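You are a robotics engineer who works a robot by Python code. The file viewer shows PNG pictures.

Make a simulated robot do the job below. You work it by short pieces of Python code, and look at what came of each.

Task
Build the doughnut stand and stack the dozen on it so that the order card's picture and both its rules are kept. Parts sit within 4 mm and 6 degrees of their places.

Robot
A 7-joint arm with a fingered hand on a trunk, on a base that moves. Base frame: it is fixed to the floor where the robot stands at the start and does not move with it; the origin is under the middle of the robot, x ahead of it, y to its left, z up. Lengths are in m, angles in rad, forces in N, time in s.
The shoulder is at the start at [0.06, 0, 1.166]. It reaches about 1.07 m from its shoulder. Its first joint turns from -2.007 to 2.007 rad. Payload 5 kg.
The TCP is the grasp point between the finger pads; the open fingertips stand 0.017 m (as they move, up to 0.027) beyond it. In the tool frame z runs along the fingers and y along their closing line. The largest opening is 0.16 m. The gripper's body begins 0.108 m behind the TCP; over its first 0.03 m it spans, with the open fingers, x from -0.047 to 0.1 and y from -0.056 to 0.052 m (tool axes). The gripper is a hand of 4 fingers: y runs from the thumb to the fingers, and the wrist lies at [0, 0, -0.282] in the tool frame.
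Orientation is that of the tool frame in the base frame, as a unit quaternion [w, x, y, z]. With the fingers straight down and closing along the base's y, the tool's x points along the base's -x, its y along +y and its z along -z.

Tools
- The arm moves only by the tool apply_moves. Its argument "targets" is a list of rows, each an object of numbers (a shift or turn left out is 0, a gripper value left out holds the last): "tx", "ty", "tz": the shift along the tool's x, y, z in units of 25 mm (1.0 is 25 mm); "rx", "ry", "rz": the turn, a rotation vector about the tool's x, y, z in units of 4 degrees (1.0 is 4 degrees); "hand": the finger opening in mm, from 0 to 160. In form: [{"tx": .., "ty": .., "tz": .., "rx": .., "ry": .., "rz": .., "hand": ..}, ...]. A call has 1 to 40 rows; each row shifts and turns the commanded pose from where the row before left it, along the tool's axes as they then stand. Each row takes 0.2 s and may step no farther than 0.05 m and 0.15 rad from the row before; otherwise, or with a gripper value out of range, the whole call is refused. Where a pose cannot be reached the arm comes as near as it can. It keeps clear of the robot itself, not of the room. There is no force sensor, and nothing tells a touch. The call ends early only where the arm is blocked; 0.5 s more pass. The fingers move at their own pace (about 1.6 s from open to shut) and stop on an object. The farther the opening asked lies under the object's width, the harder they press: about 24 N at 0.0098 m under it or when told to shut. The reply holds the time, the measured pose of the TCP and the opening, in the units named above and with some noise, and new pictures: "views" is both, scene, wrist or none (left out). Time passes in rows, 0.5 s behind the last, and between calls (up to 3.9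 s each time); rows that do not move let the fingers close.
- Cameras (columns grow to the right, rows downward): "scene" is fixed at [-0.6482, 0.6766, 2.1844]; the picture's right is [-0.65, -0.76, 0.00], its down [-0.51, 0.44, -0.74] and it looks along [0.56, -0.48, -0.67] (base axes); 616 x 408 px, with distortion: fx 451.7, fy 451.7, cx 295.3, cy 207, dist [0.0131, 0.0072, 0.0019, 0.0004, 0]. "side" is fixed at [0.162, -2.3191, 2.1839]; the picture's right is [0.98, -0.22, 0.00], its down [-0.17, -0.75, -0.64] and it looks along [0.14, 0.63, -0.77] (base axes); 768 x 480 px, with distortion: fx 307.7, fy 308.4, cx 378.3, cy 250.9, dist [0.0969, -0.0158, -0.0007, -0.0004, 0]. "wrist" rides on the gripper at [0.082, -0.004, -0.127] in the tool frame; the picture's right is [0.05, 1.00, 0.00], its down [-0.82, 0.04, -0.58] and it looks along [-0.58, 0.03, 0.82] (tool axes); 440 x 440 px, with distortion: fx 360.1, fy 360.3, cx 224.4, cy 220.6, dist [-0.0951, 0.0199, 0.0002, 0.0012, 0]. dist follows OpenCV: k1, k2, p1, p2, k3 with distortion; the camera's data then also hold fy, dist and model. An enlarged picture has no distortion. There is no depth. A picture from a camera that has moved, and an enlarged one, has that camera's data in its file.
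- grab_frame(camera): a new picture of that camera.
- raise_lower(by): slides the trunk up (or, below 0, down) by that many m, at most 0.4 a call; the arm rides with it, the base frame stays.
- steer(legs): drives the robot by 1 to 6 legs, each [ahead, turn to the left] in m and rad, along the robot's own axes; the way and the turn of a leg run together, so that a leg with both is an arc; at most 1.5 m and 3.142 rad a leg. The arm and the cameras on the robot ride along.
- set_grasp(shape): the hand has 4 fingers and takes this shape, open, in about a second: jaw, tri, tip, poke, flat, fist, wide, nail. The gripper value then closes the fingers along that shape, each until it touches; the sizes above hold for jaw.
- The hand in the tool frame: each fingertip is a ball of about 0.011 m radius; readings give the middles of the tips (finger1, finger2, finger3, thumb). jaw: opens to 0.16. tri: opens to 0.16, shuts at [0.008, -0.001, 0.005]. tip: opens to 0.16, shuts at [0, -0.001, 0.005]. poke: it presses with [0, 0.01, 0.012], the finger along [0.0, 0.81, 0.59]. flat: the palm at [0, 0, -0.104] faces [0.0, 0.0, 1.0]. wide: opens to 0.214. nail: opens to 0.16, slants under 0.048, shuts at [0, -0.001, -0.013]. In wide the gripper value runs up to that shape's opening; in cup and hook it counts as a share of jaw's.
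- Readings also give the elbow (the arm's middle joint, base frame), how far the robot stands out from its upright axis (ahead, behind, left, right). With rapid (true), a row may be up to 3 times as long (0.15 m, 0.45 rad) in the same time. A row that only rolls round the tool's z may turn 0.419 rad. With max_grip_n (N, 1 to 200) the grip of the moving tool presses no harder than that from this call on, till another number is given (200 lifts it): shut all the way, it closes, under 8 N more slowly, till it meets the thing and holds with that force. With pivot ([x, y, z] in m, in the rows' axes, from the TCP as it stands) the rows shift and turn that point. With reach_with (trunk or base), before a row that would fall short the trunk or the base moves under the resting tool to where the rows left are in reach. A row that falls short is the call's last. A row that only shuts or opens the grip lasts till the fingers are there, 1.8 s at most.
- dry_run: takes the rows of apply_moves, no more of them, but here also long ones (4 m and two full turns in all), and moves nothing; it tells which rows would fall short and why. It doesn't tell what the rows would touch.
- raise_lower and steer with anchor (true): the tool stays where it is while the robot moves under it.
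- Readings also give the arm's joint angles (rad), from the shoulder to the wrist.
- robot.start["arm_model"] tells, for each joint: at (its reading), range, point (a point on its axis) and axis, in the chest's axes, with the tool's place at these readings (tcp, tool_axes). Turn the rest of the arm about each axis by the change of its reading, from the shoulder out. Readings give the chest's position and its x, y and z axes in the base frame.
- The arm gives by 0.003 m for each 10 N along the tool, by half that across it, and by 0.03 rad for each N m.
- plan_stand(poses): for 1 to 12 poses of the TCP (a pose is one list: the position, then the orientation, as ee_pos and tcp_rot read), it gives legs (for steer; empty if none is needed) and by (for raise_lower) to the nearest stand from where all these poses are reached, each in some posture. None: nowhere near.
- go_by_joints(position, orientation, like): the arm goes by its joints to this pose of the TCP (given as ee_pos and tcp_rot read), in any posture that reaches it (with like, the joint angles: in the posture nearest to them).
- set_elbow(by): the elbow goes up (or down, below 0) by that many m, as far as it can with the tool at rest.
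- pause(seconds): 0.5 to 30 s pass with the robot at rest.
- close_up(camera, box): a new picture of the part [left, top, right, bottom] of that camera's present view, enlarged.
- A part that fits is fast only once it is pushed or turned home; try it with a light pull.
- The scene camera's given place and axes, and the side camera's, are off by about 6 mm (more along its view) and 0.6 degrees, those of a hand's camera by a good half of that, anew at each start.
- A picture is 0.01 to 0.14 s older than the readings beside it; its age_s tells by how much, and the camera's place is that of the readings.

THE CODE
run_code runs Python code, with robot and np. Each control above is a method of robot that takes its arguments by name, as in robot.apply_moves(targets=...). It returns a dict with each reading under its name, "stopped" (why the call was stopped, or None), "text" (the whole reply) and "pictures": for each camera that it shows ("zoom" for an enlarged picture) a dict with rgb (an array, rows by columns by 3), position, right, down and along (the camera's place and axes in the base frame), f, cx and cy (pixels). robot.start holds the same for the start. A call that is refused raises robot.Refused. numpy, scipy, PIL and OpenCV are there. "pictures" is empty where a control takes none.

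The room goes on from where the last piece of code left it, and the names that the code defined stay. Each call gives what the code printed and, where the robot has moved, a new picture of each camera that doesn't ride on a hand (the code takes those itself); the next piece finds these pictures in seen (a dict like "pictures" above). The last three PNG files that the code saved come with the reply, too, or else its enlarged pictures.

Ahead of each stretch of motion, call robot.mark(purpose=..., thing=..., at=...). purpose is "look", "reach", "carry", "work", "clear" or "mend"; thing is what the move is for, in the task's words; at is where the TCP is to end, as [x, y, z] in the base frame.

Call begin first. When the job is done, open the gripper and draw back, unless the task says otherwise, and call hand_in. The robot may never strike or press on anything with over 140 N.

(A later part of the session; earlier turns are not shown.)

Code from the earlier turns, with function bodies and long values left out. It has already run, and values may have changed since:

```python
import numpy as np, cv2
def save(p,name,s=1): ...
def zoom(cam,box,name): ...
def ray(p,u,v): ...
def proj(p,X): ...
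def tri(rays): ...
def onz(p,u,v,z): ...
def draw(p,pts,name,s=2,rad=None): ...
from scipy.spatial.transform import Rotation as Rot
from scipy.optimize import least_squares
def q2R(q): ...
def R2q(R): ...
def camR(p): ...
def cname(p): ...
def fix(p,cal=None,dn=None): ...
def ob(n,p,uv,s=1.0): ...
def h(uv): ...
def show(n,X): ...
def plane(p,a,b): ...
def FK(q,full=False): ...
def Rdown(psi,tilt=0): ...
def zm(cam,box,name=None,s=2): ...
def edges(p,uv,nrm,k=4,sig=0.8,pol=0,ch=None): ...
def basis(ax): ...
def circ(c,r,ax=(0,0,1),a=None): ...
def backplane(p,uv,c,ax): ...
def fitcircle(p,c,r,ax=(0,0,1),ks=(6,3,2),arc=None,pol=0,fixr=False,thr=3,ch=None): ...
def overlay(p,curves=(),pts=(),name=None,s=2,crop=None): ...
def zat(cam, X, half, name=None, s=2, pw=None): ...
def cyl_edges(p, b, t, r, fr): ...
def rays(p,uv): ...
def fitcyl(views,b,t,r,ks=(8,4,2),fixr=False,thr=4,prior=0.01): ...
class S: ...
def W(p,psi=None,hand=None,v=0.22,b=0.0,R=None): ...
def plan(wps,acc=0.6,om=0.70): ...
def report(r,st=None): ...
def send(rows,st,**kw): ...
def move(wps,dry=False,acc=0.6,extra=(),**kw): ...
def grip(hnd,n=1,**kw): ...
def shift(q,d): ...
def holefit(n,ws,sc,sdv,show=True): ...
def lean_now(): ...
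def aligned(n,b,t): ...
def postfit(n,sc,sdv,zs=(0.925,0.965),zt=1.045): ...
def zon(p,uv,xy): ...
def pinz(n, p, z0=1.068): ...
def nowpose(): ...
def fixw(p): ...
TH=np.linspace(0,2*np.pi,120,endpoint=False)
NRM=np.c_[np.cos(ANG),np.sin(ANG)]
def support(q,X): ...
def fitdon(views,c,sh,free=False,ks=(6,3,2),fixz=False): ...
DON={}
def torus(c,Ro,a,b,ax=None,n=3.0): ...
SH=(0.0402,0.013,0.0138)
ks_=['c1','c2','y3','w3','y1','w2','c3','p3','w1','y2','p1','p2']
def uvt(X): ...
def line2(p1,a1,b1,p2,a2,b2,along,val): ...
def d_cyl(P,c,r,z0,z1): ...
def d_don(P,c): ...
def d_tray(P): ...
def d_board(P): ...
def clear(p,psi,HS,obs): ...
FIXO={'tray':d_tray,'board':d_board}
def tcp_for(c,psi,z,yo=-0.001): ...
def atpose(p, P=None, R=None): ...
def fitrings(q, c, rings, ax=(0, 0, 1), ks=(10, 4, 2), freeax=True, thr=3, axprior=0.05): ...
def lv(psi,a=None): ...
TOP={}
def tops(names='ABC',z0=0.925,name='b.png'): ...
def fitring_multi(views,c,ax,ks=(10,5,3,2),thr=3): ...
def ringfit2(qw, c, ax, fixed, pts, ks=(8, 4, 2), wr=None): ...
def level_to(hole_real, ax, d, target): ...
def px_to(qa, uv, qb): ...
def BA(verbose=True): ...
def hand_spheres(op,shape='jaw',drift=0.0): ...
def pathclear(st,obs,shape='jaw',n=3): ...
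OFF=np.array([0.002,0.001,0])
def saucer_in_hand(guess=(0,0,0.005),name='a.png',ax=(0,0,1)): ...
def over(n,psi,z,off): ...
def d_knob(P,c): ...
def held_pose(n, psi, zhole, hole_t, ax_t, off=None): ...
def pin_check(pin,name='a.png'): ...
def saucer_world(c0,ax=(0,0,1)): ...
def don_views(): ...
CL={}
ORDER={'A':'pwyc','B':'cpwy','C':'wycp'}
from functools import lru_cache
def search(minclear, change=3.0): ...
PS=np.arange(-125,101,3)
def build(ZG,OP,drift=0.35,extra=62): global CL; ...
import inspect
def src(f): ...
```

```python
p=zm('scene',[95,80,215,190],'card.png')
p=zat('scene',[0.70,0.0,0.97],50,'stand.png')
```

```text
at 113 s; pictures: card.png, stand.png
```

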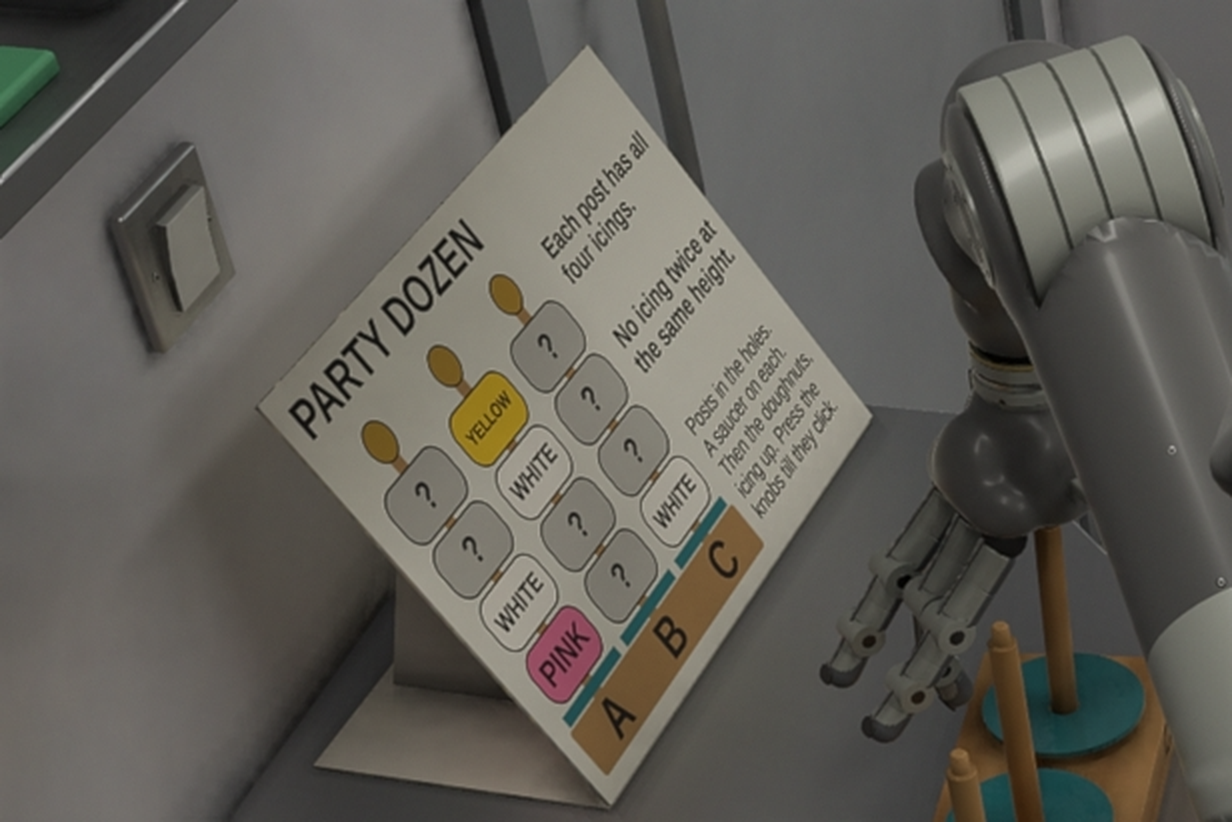

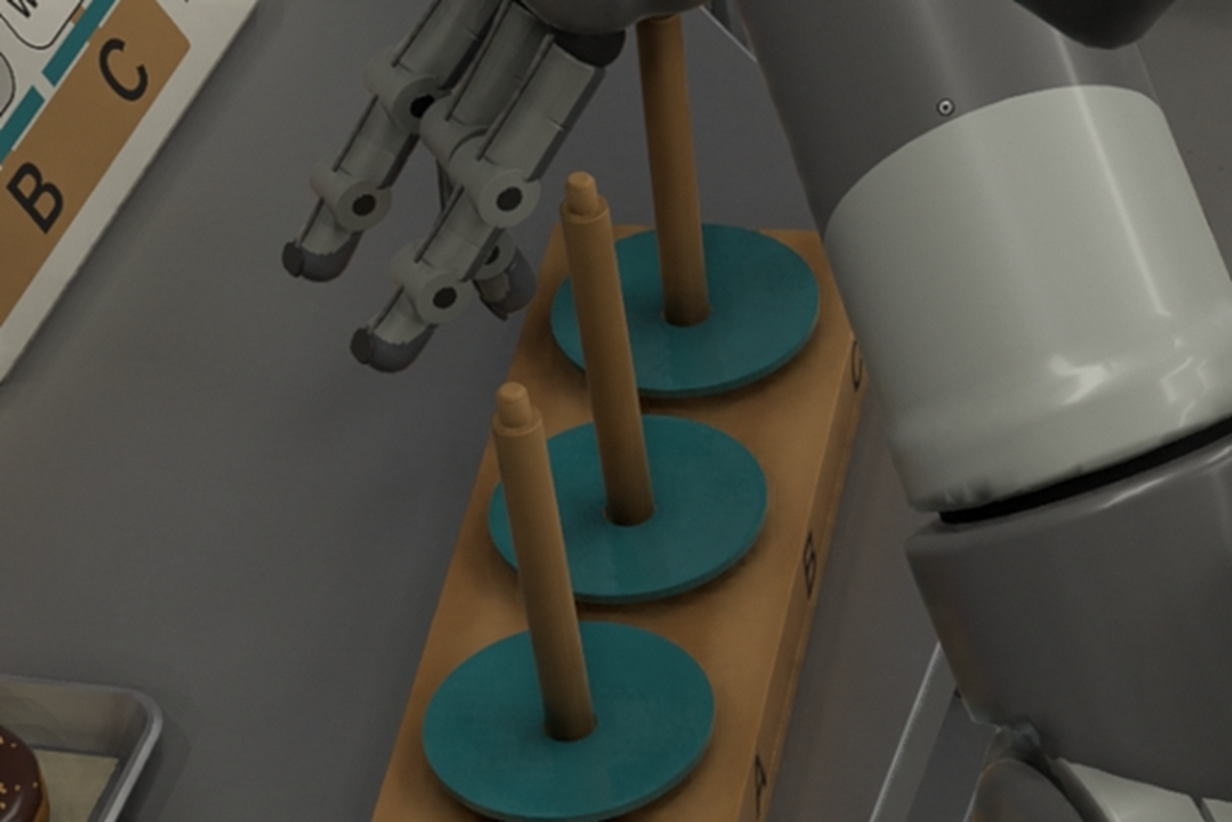

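```python
def best_(k,mask,minclear,sh='tip'):
    cols=[j for j in range(12) if mask>>j&1]+[12]; cl=CL[k,sh][:,cols].min(1); ok=cl>=minclear
    if not ok.any(): return None
    rot=np.maximum(np.maximum(PS+10,-70-PS),0); cost=np.where(ok,rot/60+np.maximum(0.008-cl,0)*400,1e9); i=int(np.argmin(cost)); return cost[i],int(PS[i]),cl[i]
def search2(mask0,cnt0,minclear=0.0015):
    bb=lru_cache(None)(lambda k,m:best_(k,m,minclear))
    @lru_cache(None)
    def f(mask,cnt):
        if mask==0: return 0.,()
        res=(1e9,())
        for pi,n in enumerate('ABC'):
            if cnt[pi]==4: continue
            c2=tuple(c+(i==pi) for i,c in enumerate(cnt)); uneven=0.3*max(0,max(c2)-min(c2)-1)
            for j,k in enumerate(ks_):
                if mask>>j&1 and k[0]==ORDER[n][cnt[pi]]:
                    b=bb(k,mask&~(1<<j))
                    if b is None: continue
                    r=f(mask&~(1<<j),c2); t=b[0]+r[0]+uneven
                    if t<res[0]: res=(t,((k,n,cnt[pi]+1,b[1],round(float(b[2])*1e3,1)),)+r[1])
        return res
    return f(mask0,cnt0)
for j,k in enumerate(ks_):
    if k[0]=='y': continue
    m=4095&~(1<<j); b=best_(k,m,0.0015)
    if b is None: print(k,None); continue
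    cnt={'p':(1,0,0),'c':(0,1,0),'w':(0,0,1)}[k[0]]
    r=search2(m,cnt); print(k,b,round(b[0]+r[0],2),r[1])
```

```text
c1 (np.float64(2.860924314965629), -92, np.float64(0.0017643558792525948)) 16.41 (('p2', 'A', 1, 88, 1.7), ('w3', 'C', 1, 85, 8.6), ('p3', 'B', 2, -56, 10.5), ('y3', 'C', 2, 7, 8.7), ('c3', 'C', 3, -5, 9.0), ('p1', 'C', 4, 76, 8.9), ('w2', 'A', 2, -5, 8.8), ('w1', 'B', 3, 82, 3.3), ('y1', 'A', 3, -56, 12.5), ('c2', 'A', 4, 7, 9.9), ('y2', 'B', 4, 34, 9.2))
c2 None
w3 (np.float64(1.5833333333333333), 85, np.float64(0.008632122206202467)) 15.5 (('p2', 'A', 1, 88, 1.7), ('c3', 'B', 1, -5, 9.0), ('p3', 'B', 2, -56, 10.5), ('y3', 'C', 2, 7, 8.7), ('w2', 'A', 2, 76, 9.1), ('w1', 'B', 3, 82, 3.3), ('c1', 'C', 3, -2, 3.1), ('y1', 'A', 3, -56, 12.5), ('c2', 'A', 4, 7, 9.9), ('p1', 'C', 4, 76, 8.9), ('y2', 'B', 4, 34, 9.2))
w2 None
c3 None
p3 (np.float64(1.5422266024889546), -8, np.float64(0.004227766827110947)) 17.79 (('w3', 'C', 1, 85, 8.6), ('y3', 'C', 2, 7, 8.7), ('w2', 'A', 2, 85, 9.3), ('c1', 'B', 1, -2, 3.1), ('p2', 'B', 2, 88, 1.7), ('c3', 'C', 3, -5, 9.0), ('w1', 'B', 3, 82, 3.3), ('y1', 'A', 3, -56, 12.5), ('c2', 'A', 4, 7, 9.9), ('p1', 'C', 4, 76, 8.9), ('y2', 'B', 4, 34, 9.2))
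w1 None
p1 None
p2 (np.float64(4.157200456173573), 88, np.float64(0.0016903321928994006)) 14.88 (('c3', 'B', 1, -5, 9.0), ('w3', 'C', 1, -95, 6.6), ('p3', 'B', 2, -56, 10.5), ('y3', 'C', 2, 7, 8.7), ('w2', 'A', 2, 76, 9.1), ('w1', 'B', 3, 82, 3.3), ('c1', 'C', 3, -2, 3.1), ('y1', 'A', 3, -56, 12.5), ('c2', 'A', 4, 7, 9.9), ('p1', 'C', 4, 76, 8.9), ('y2', 'B', 4, 34, 9.2))
at 113 s; pictures: none, as the robot has not moved
```

```python
TRAY=set(ks_); STK={'A':[],'B':[],'C':[]}
def obs_now(skip=None):
    o=dict(FIXO)
    for k in TRAY:
        if k!=skip: o[k]=(lambda c:lambda P:d_don(P,c))(DON[k])
    for n in STK:
        for i,k in enumerate(STK[n]):
            if k!=skip: o[k]=(lambda c:lambda P:d_don(P,c))(np.r_[TOP[n][:2],0.9405+0.028*i])
    return o
NAME={'p':'pink','w':'white','c':'chocolate','y':'yellow'}
def reach_wps(k,psi,zg,zh=0.962,op=92):
    g=tcp_for(DON[k],psi,zg); top=np.r_[S.p[:2],1.125]
    d=g[:2]-top[:2]; L=np.linalg.norm(d)
    mid=np.r_[g[:2]-d/L*0.02,1.06]
    return g,[W(top,hand=op,v=0.2,b=0.03,R=[0,0,0]),W(mid,psi=psi-(psi-S.psi)*0.08,b=0.09),W(np.r_[g[:2],zh],psi=psi,v=0.2)]
k,psi='w3',85
g,wps=reach_wps(k,psi,0.9065)
rows,st=move(wps,dry=True)
o=obs_now(); o.pop('postC'); print(pathclear(st,o,'tip'), pathclear(st[2:],{'postC':FIXO['postC']},'tip'))
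for s in st: print(np.round(s[0],3),round(s[2]),s[3])
```

```text
21 rows every row is in reach
fingertips at the last pose, as now bent (base frame): [[0.43, 0.462, 0.975], [0.491, 0.487, 0.957], [0.436, 0.522, 0.975], [0.62, 0.476, 0.958]]
(0.028477537417863914, 'sauC') (0.025950538597187142, 'postC')
[ 0.782 -0.073  0.981] -5 108
[ 0.782 -0.073  1.015] -5 103.24857293365294
[ 0.782 -0.073  1.054] -5 99.23612018997488
[ 0.782 -0.073  1.093] -5 95.22366744629682
[ 0.774 -0.053  1.122] -2 95.22366744629682
[ 0.757 -0.013  1.118] 4 92.0
[0.741 0.027 1.113] 10 92.0
[0.725 0.067 1.108] 16 92.0
[0.709 0.106 1.103] 23 92.0
[0.693 0.146 1.099] 29 92.0
[0.677 0.186 1.094] 35 92.0
[0.66  0.226 1.089] 41 92.0
[0.644 0.265 1.084] 47 92.0
[0.628 0.305 1.079] 53 92.0
[0.612 0.345 1.074] 59 92.0
[0.596 0.385 1.07 ] 66 92.0
[0.58  0.423 1.061] 72 92.0
[0.566 0.457 1.042] 78 92.0
[0.559 0.474 1.008] 82 92.0
[0.557 0.481 0.974] 84 92.0
[0.556 0.483 0.962] 85 92.0
at 113 s; pictures: scene, side
```

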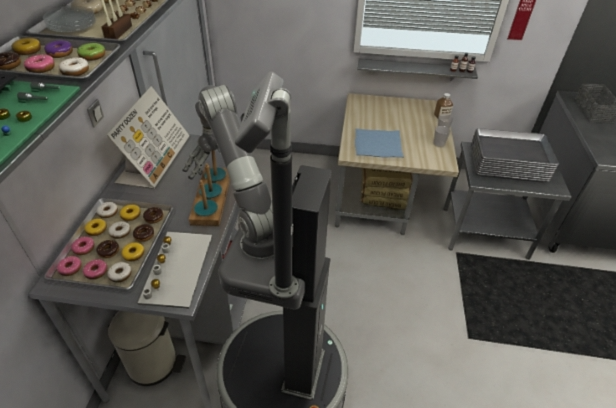

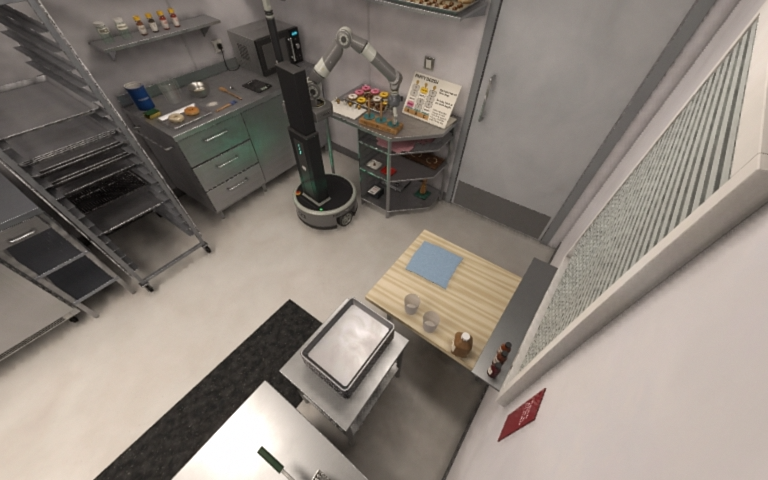

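```python
robot.mark(purpose='reach',thing='white doughnut',at=[float(x) for x in g])
r=move(wps)
print(r['fingertips'])
def look_don(c,name='w.png',fixz=True,cams=('wrist',)):
    pw=atpose(zm('wrist',[40,0,400,360]))
    c1,sh,E,res=fitdon([pw],c,SH,fixz=fixz,ks=(14,8,4,3))
    im=cv2.resize(pw['rgb'],None,fx=2,fy=2,interpolation=cv2.INTER_CUBIC).copy()
    for q,e,ok in E:
        for (u,v),o_ in zip(e,ok): cv2.circle(im,(int(round(2*u+0.5)),int(round(2*v+0.5))),2,(0,255,0) if o_ else (255,0,0),-1)
    from PIL import Image; Image.fromarray(im).save(name)
    return c1,res
c1,res=look_don(DON[k]); print(c1,np.round((c1-DON[k])*1e3,1),res)
```

```text
t 117.8 stopped None cmd [0.5559 0.4829 0.962 ] 85.0 err mm [-1.6  0.3 -1.3] deg [-0.17 -0.15  0.06] grip 0.0929 q [-0.037, 0.494, 0.265, 1.868, -0.424, 0.935, -2.299] trunk 0.215
[[0.0298, 0.1243, -0.0148], [0.0004, 0.0564, 0.0051], [-0.0302, 0.1212, -0.0118], [0.0, -0.0596, 0.0048]]
[0.5568 0.4833 0.898 ] [2.  1.5 0. ] 0.8929212344610512
at 118 s; pictures: scene, side, w.png
```

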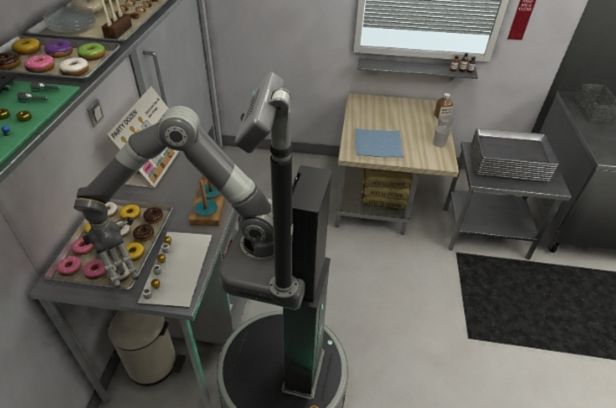

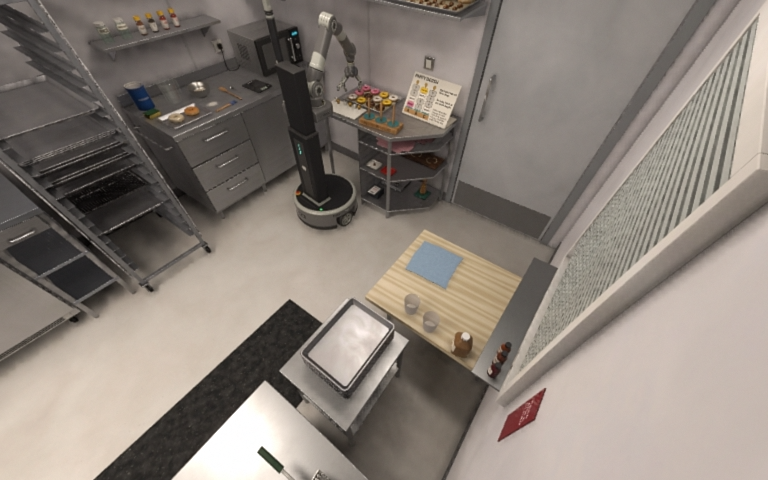

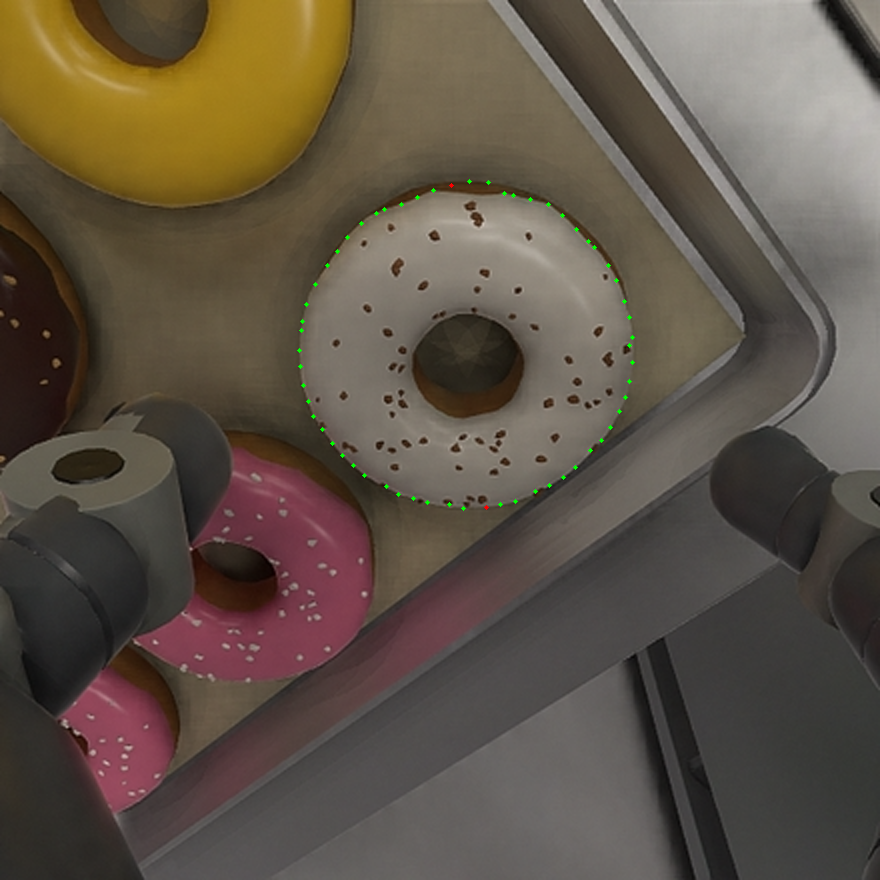

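```python
def cmd_for(c,psi,z,yo=-0.001): return np.r_[(np.array(c)-Rdown(psi)[:,1]*yo)[:2],z]
g=cmd_for(c1+[0,-0.0003,0],psi,0.907)
r=move([W(np.r_[g[:2],0.935],v=0.12,b=0.01),W(g,v=0.07)],extra=[0],max_grip_n=8)
print(r['fingertips'])
robot.mark(purpose='carry',thing='white doughnut',at=[0.7815,-0.0745,0.967])
r=move([W(np.r_[g[:2],0.945],v=0.12)]); print(r['fingertips'])
pw=atpose(zm('wrist',[70,40,390,360],'w.png'))
zat('scene',S.p,35,'s.png'); zat('side',S.p,20,'d.png');
```

```text
t 120.6 stopped None cmd [0.5558 0.4831 0.907 ] 85.0 err mm [-1.7 -2.1  0.5] deg [-0.17 -0.15  0.06] grip 0.0715 q [-0.049, 0.586, 0.248, 1.885, -0.428, 0.81, -2.232] trunk 0.215
[[0.0301, 0.1141, -0.0077], [-0.0003, 0.0456, 0.0062], [-0.0298, 0.1149, -0.0068], [-0.0004, -0.0503, 0.0043]]
t 121.6 stopped None cmd [0.5558 0.4831 0.945 ] 85.0 err mm [-1.8 -3.4  1.5] deg [-0.09 -0.24  0.06] grip 0.0715 q [-0.031, 0.517, 0.269, 1.88, -0.429, 0.895, -2.276] trunk 0.215
[[0.0302, 0.0966, 0.0037], [-0.0003, 0.0456, 0.0062], [-0.0302, 0.0951, 0.0034], [-0.0004, -0.0503, 0.0043]]
at 122 s; pictures: scene, side, w.png, s.png, d.png
```

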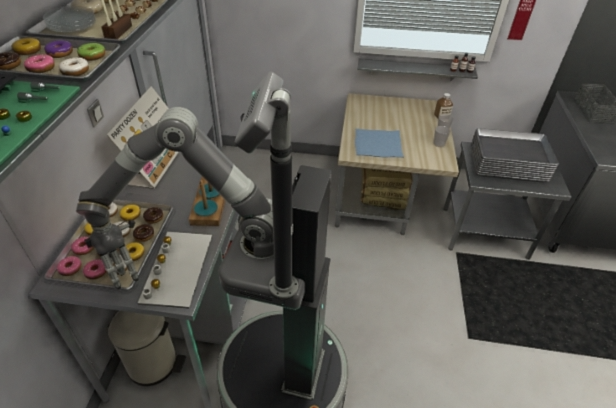

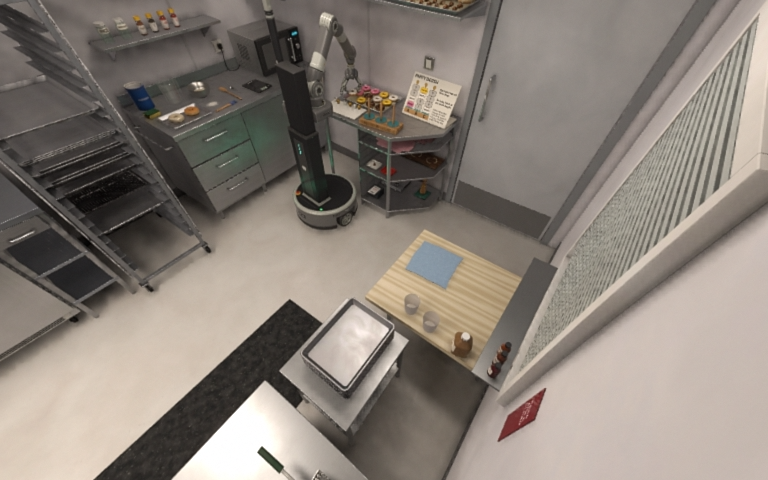

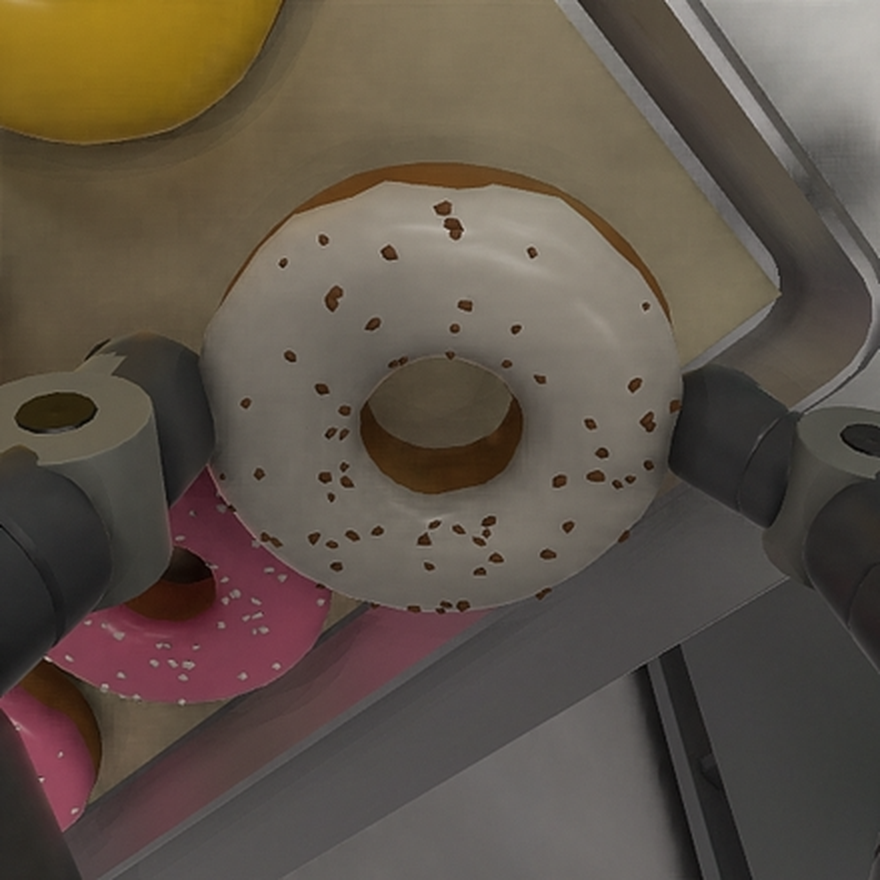

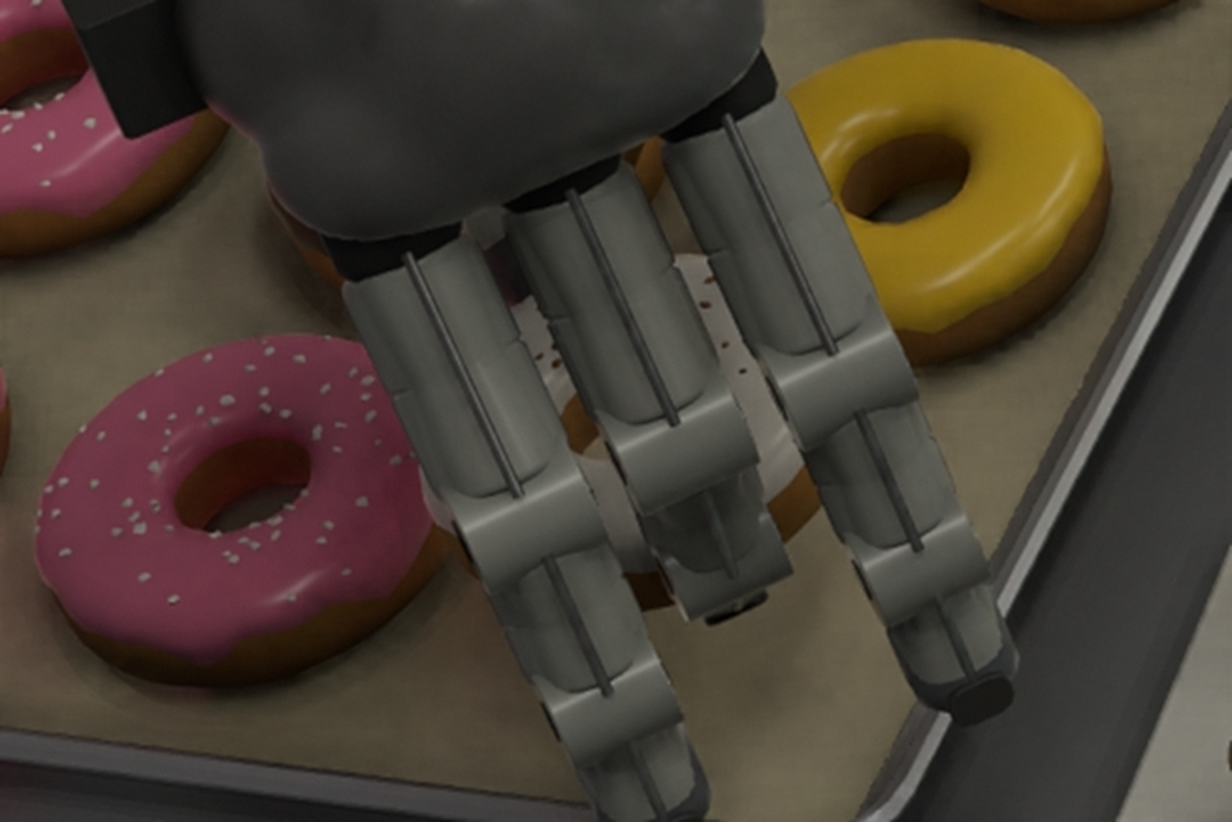

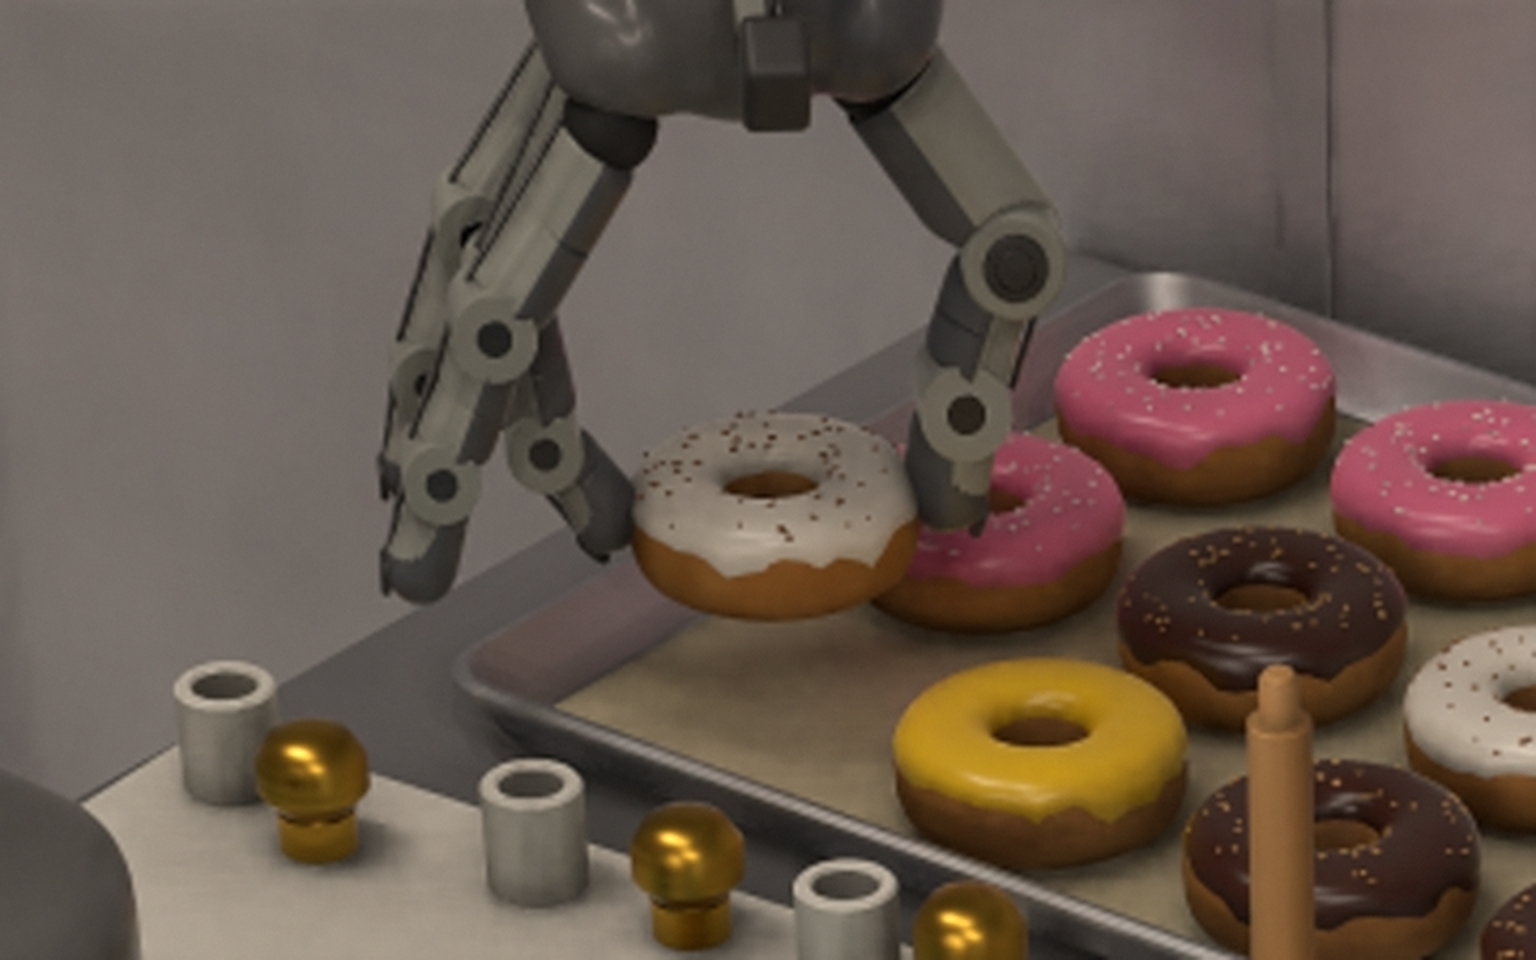

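```python
from PIL import Image
AN=np.linspace(-np.pi,np.pi,36,endpoint=False)+0.05
def inner_contour(q,c,ax,sh,n=3.0,rin=None):
    Ro,a,b=sh; B=np.array(basis(ax)); c0=proj(q,np.array(c)[None])[0]; out=[]
    ph=np.linspace(-1.2,1.2,17); cs,sn=np.abs(np.cos(ph))**(2/n),np.sign(ph)*np.abs(np.sin(ph))**(2/n)
    for r_,z_ in zip(((Ro-2*a) if rin is None else rin)+a-a*cs,b*sn):
        X=np.c_[r_*np.cos(TH),r_*np.sin(TH),np.full(len(TH),z_)]@B+c; d=proj(q,X)-c0
        an=np.arctan2(d[:,1],d[:,0]); out.append(np.interp(AN,an,np.hypot(*d.T),period=2*np.pi))
    r=np.min(out,0); P=c0+r[:,None]*np.c_[np.cos(AN),np.sin(AN)]
    T=np.roll(P,-1,0)-np.roll(P,1,0); N=np.c_[T[:,1],-T[:,0]]; N/=np.linalg.norm(N,axis=1)[:,None]
    return P,N
RIN=0.0138
def fit_held(q,c,ax=(0,0,1),ks=(7,4,3),name=None,hole=True,skip=0.88,freer=False,zsig=0.002,sh=None):
    sh=SH if sh is None else sh
    x=np.r_[c,ax[0],ax[1],RIN]; z0=c[2]; A=lambda x:np.array([x[3],x[4],np.sqrt(1-x[3]**2-x[4]**2)])
    for k in ks:
        e,st=edges(q,support(q,torus(x[:3],*sh,ax=A(x))),NRM,k); ok=(st>3)&(np.abs(NRM[:,0])<skip)
        P,N=inner_contour(q,x[:3],A(x),sh,rin=x[5]); e2,st2=edges(q,P,N,k); ok2=(st2>3)&hole
        def f(x):
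            r1=(((e-support(q,torus(x[:3],*sh,ax=A(x))))*NRM).sum(1))[ok]
            P_,_=inner_contour(q,x[:3],A(x),sh,rin=x[5]); r2=((e2-P_)*N).sum(1)[ok2]
            return np.r_[r1,r2,(x[2]-z0)/zsig,x[3:5]/0.2,(x[5]-RIN)/(0.002 if freer else 1e-5)]
        so=least_squares(f,x,loss='cauchy',f_scale=0.6,x_scale=[1e-3]*3+[0.02]*2+[1e-3]); x=so.x
    if name:
        im=cv2.resize(q['rgb'],None,fx=2,fy=2,interpolation=cv2.INTER_CUBIC).copy()
        for pts,col in ((support(q,torus(x[:3],*sh,ax=A(x))),(255,0,0)),(inner_contour(q,x[:3],A(x),sh,rin=x[5])[0],(255,0,0)),(e[ok],(0,255,0)),(e2[ok2],(0,255,255))):
            for u,v in pts: cv2.circle(im,(int(round(2*u+0.5)),int(round(2*v+0.5))),1 if col[0]==0 else 2,col,-1)
        Image.fromarray(im).save(name)
    return x[:3],A(x),x[5],float(np.median(np.abs(so.fun)))
c0=S.p+S.R@np.array([0,-0.002,0.009])
for fr in (False,True):
    c,ax,rin,res=fit_held(pw,c0,name='w.png',freer=fr)
    print('tool c',np.round(S.R.T@(c-S.p)*1e3,1),'ax deg',np.round(np.degrees(S.R.T@ax)[:2],1),rin,res)
pd=fix(zat('side',S.p,20))
c2,ax2,rin,res=fit_held(pd,c-OFF,name='d.png',hole=False,skip=0.9,zsig=0.0005)
print('side',np.round((c2-c)*1e3,1),np.round(np.degrees(S.R.T@ax2)[:2],1),res)
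```

```text
code80:16: RuntimeWarning: invalid value encountered in sqrt
  x=np.r_[c,ax[0],ax[1],RIN]; z0=c[2]; A=lambda x:np.array([x[3],x[4],np.sqrt(1-x[3]**2-x[4]**2)])
tool c [ 0.9 -1.9  8.4] ax deg [-4.  -0.8] 0.013799401438800644 0.4372225613321762
tool c [ 0.8 -2.   8.7] ax deg [-1.8  0. ] 0.013046989858860675 0.41734208851285365
side [-2.  -2.9 -0. ] [0.1 0.4] 0.17987880144635335
at 122 s; pictures: w.png, d.png
```

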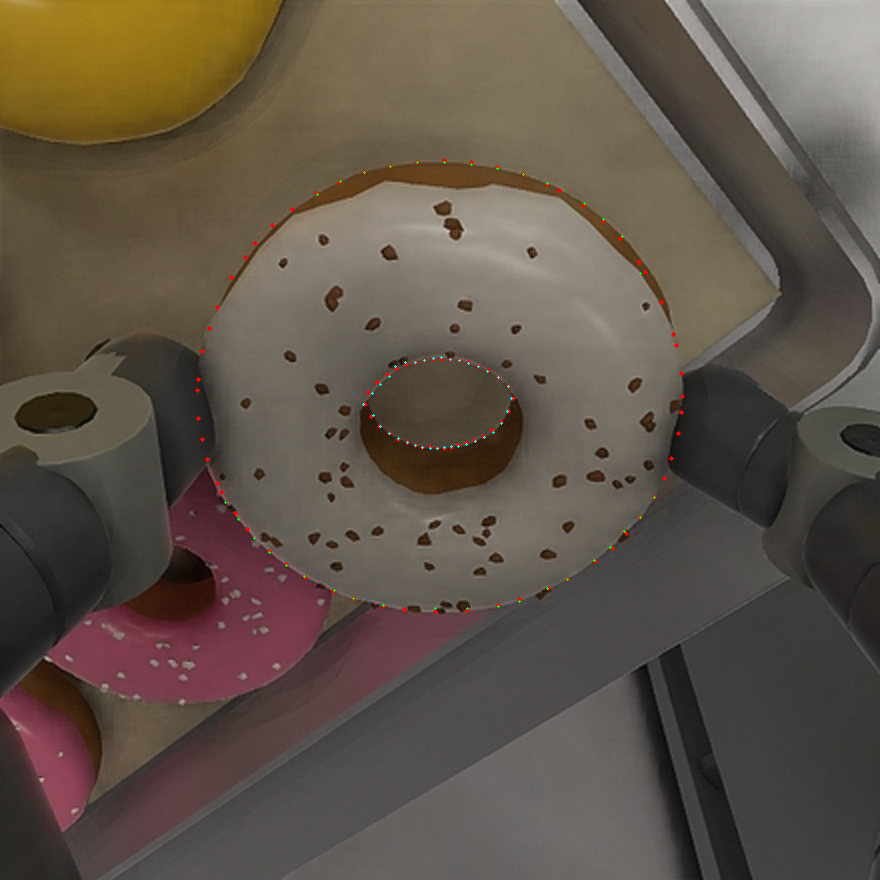

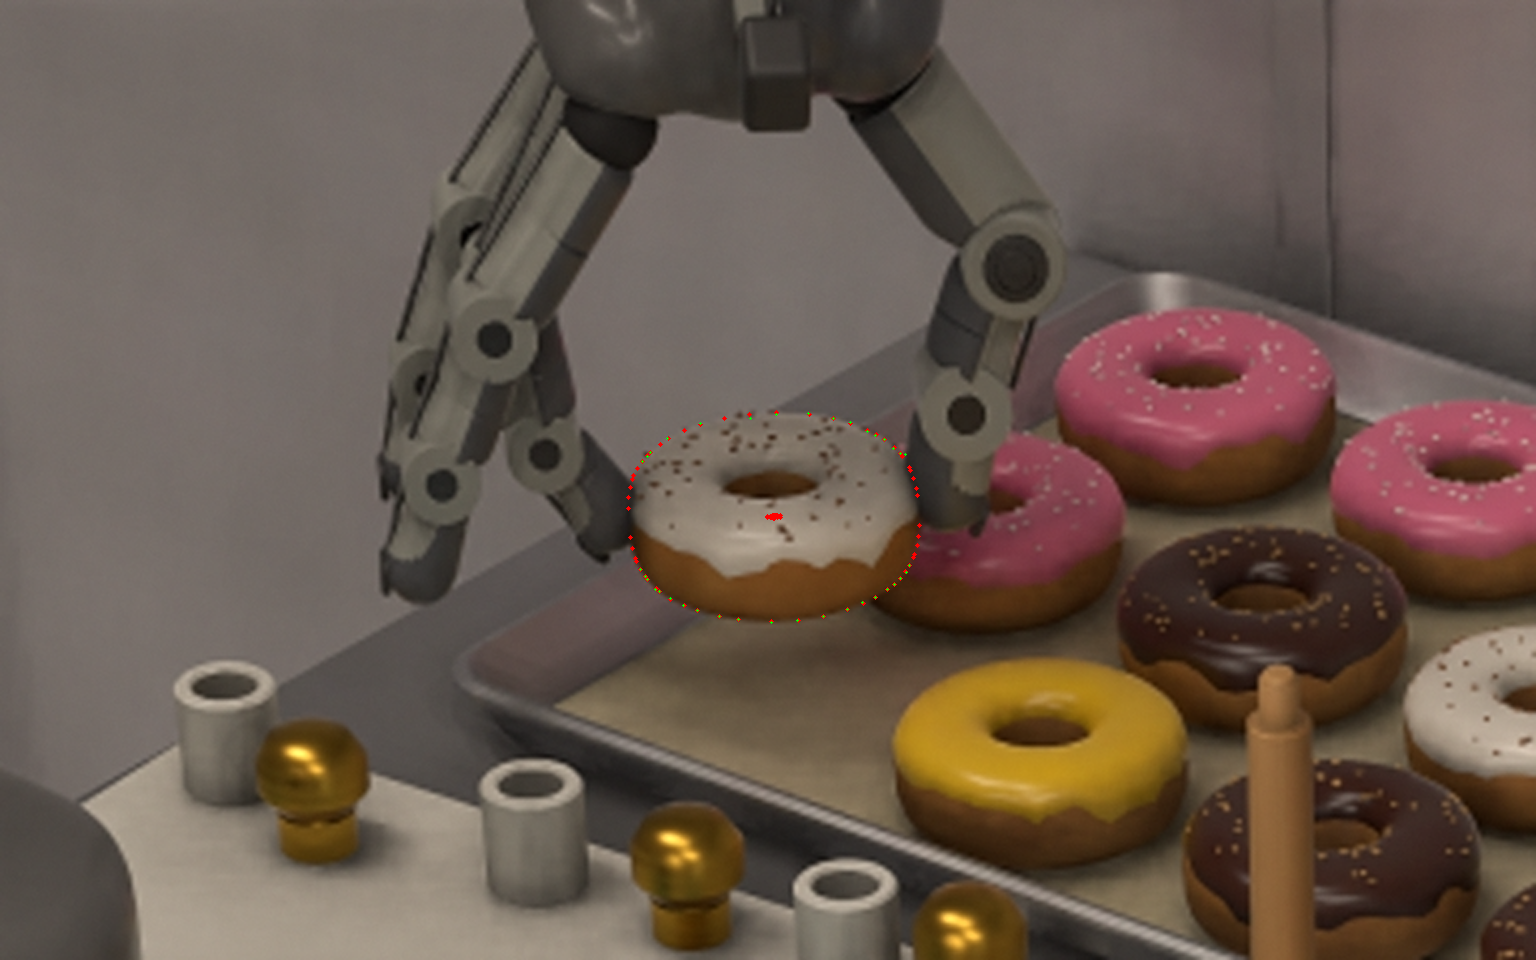

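```python
RIN=0.0129
OFFP=np.array([0.001,0.002,0])
def held_ring(ct):
    return np.array([[ct[0]+0.027*np.cos(a),ct[1]+0.027*np.sin(a),ct[2],0.0145] for a in np.linspace(0,2*np.pi,16,endpoint=False)])
def pathclear2(st,obs,HS,n=3):
    out=[];prev=(S.p,S.R)
    for s in st:
        for f in np.linspace(0,1,n+1)[1:]:
            p=prev[0]+(s[0]-prev[0])*f; R=Rot.from_rotvec(Rot.from_matrix(s[1]@prev[1].T).as_rotvec()*f).as_matrix()@prev[1]
            P=p+HS[:,:3]@R.T; out.append(min((round(float((g_(P)-HS[:,3]).min()),4),k_) for k_,g_ in obs.items()))
        prev=s
    return min(out)
def carry_wps(n,psi,ct,zh=1.102):
    tgt=np.r_[(np.r_[TOP[n][:2],0]+OFFP-Rdown(psi)@ct)[:2],zh]
    d=tgt[:2]-S.p[:2]; L=np.linalg.norm(d); u=d/L
    w=[W(np.r_[S.p[:2],max(S.p[2]+0.03,0.985)],v=0.18,b=0.03)]
    d2=min(0.16,L*0.5)
    w+=[W(np.r_[tgt[:2]-u*d2,1.122],psi=psi+(S.psi-psi)*d2/L*0.8,b=0.08),W(np.r_[tgt[:2]-u*0.012,1.118],psi=psi,b=0.02,v=0.2),W(tgt,v=0.1)]
    return tgt,w
ct=np.array([0.0007,-0.002,0.0087]); TRAY.discard('w3')
tgt,wps=carry_wps('C',-10,ct)
rows,st=plan(wps,0.5)
print(len(rows),pathclear2(st,obs_now(),np.r_[hand_spheres(0.072,'tip',1.0),held_ring(ct)]))
r=move(wps,acc=0.5)
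HB=[70,40,390,360]
pw=atpose(zm('wrist',HB))
c,ax,rin,res=fit_held(pw,S.p+S.R@ct,name='w.png'); print('tool c',np.round(S.R.T@(c-S.p)*1e3,1),'ax deg',np.round(np.degrees(S.R.T@ax)[:2],1),res)
pd=fix(zat('side',S.p+[0,0,-0.03],20)); c2,ax2,rin,res=fit_held(pd,c-OFFP,name='d.png',hole=False,skip=1.1,zsig=0.0005); print('side',np.round((c2-TOP['C'])*1e3,1),np.round(np.degrees(ax2)[:2],1),res)
ps=fix(zat('scene',S.p+[0,0,-0.03],35,'s.png'))
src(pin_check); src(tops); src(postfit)
```

```text
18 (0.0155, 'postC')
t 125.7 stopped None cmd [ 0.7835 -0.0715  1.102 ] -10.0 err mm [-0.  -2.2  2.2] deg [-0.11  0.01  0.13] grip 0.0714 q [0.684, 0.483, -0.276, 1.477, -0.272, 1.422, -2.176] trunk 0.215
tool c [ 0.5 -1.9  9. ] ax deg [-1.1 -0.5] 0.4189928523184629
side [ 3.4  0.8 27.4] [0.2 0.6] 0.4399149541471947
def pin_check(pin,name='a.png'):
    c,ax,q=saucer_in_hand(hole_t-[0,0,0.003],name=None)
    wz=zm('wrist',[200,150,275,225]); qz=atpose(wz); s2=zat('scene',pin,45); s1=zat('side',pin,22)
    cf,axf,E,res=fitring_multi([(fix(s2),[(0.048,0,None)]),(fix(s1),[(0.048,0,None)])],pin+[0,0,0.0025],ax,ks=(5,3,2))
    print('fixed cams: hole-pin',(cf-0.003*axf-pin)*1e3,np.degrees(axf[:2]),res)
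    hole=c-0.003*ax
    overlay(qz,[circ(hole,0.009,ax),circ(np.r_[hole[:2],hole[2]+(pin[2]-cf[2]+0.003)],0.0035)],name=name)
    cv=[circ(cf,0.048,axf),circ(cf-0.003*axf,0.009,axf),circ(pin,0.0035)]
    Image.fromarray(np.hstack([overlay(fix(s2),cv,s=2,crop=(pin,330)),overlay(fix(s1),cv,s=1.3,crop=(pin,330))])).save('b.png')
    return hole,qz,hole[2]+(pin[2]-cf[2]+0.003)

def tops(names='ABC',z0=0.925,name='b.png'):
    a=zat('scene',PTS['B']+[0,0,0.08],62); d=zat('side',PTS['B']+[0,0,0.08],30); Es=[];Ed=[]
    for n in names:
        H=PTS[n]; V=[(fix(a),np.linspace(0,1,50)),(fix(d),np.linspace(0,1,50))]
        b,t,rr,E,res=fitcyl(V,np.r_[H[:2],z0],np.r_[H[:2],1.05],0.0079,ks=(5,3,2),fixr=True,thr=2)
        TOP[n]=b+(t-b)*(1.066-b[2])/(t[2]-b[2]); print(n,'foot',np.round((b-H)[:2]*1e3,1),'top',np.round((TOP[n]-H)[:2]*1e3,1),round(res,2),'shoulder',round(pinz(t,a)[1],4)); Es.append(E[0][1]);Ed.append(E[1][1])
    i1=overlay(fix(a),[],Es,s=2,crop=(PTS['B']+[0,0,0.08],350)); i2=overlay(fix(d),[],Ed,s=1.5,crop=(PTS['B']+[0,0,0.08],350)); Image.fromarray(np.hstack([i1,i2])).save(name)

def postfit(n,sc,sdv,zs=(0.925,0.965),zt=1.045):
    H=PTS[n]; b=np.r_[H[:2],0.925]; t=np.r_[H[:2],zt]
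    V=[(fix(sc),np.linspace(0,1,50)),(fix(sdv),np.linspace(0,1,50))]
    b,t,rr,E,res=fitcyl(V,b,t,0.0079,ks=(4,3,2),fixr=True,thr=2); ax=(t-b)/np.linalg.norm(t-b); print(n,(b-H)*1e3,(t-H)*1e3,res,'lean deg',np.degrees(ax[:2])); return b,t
at 126 s; pictures: scene, side, w.png, d.png, s.png
```

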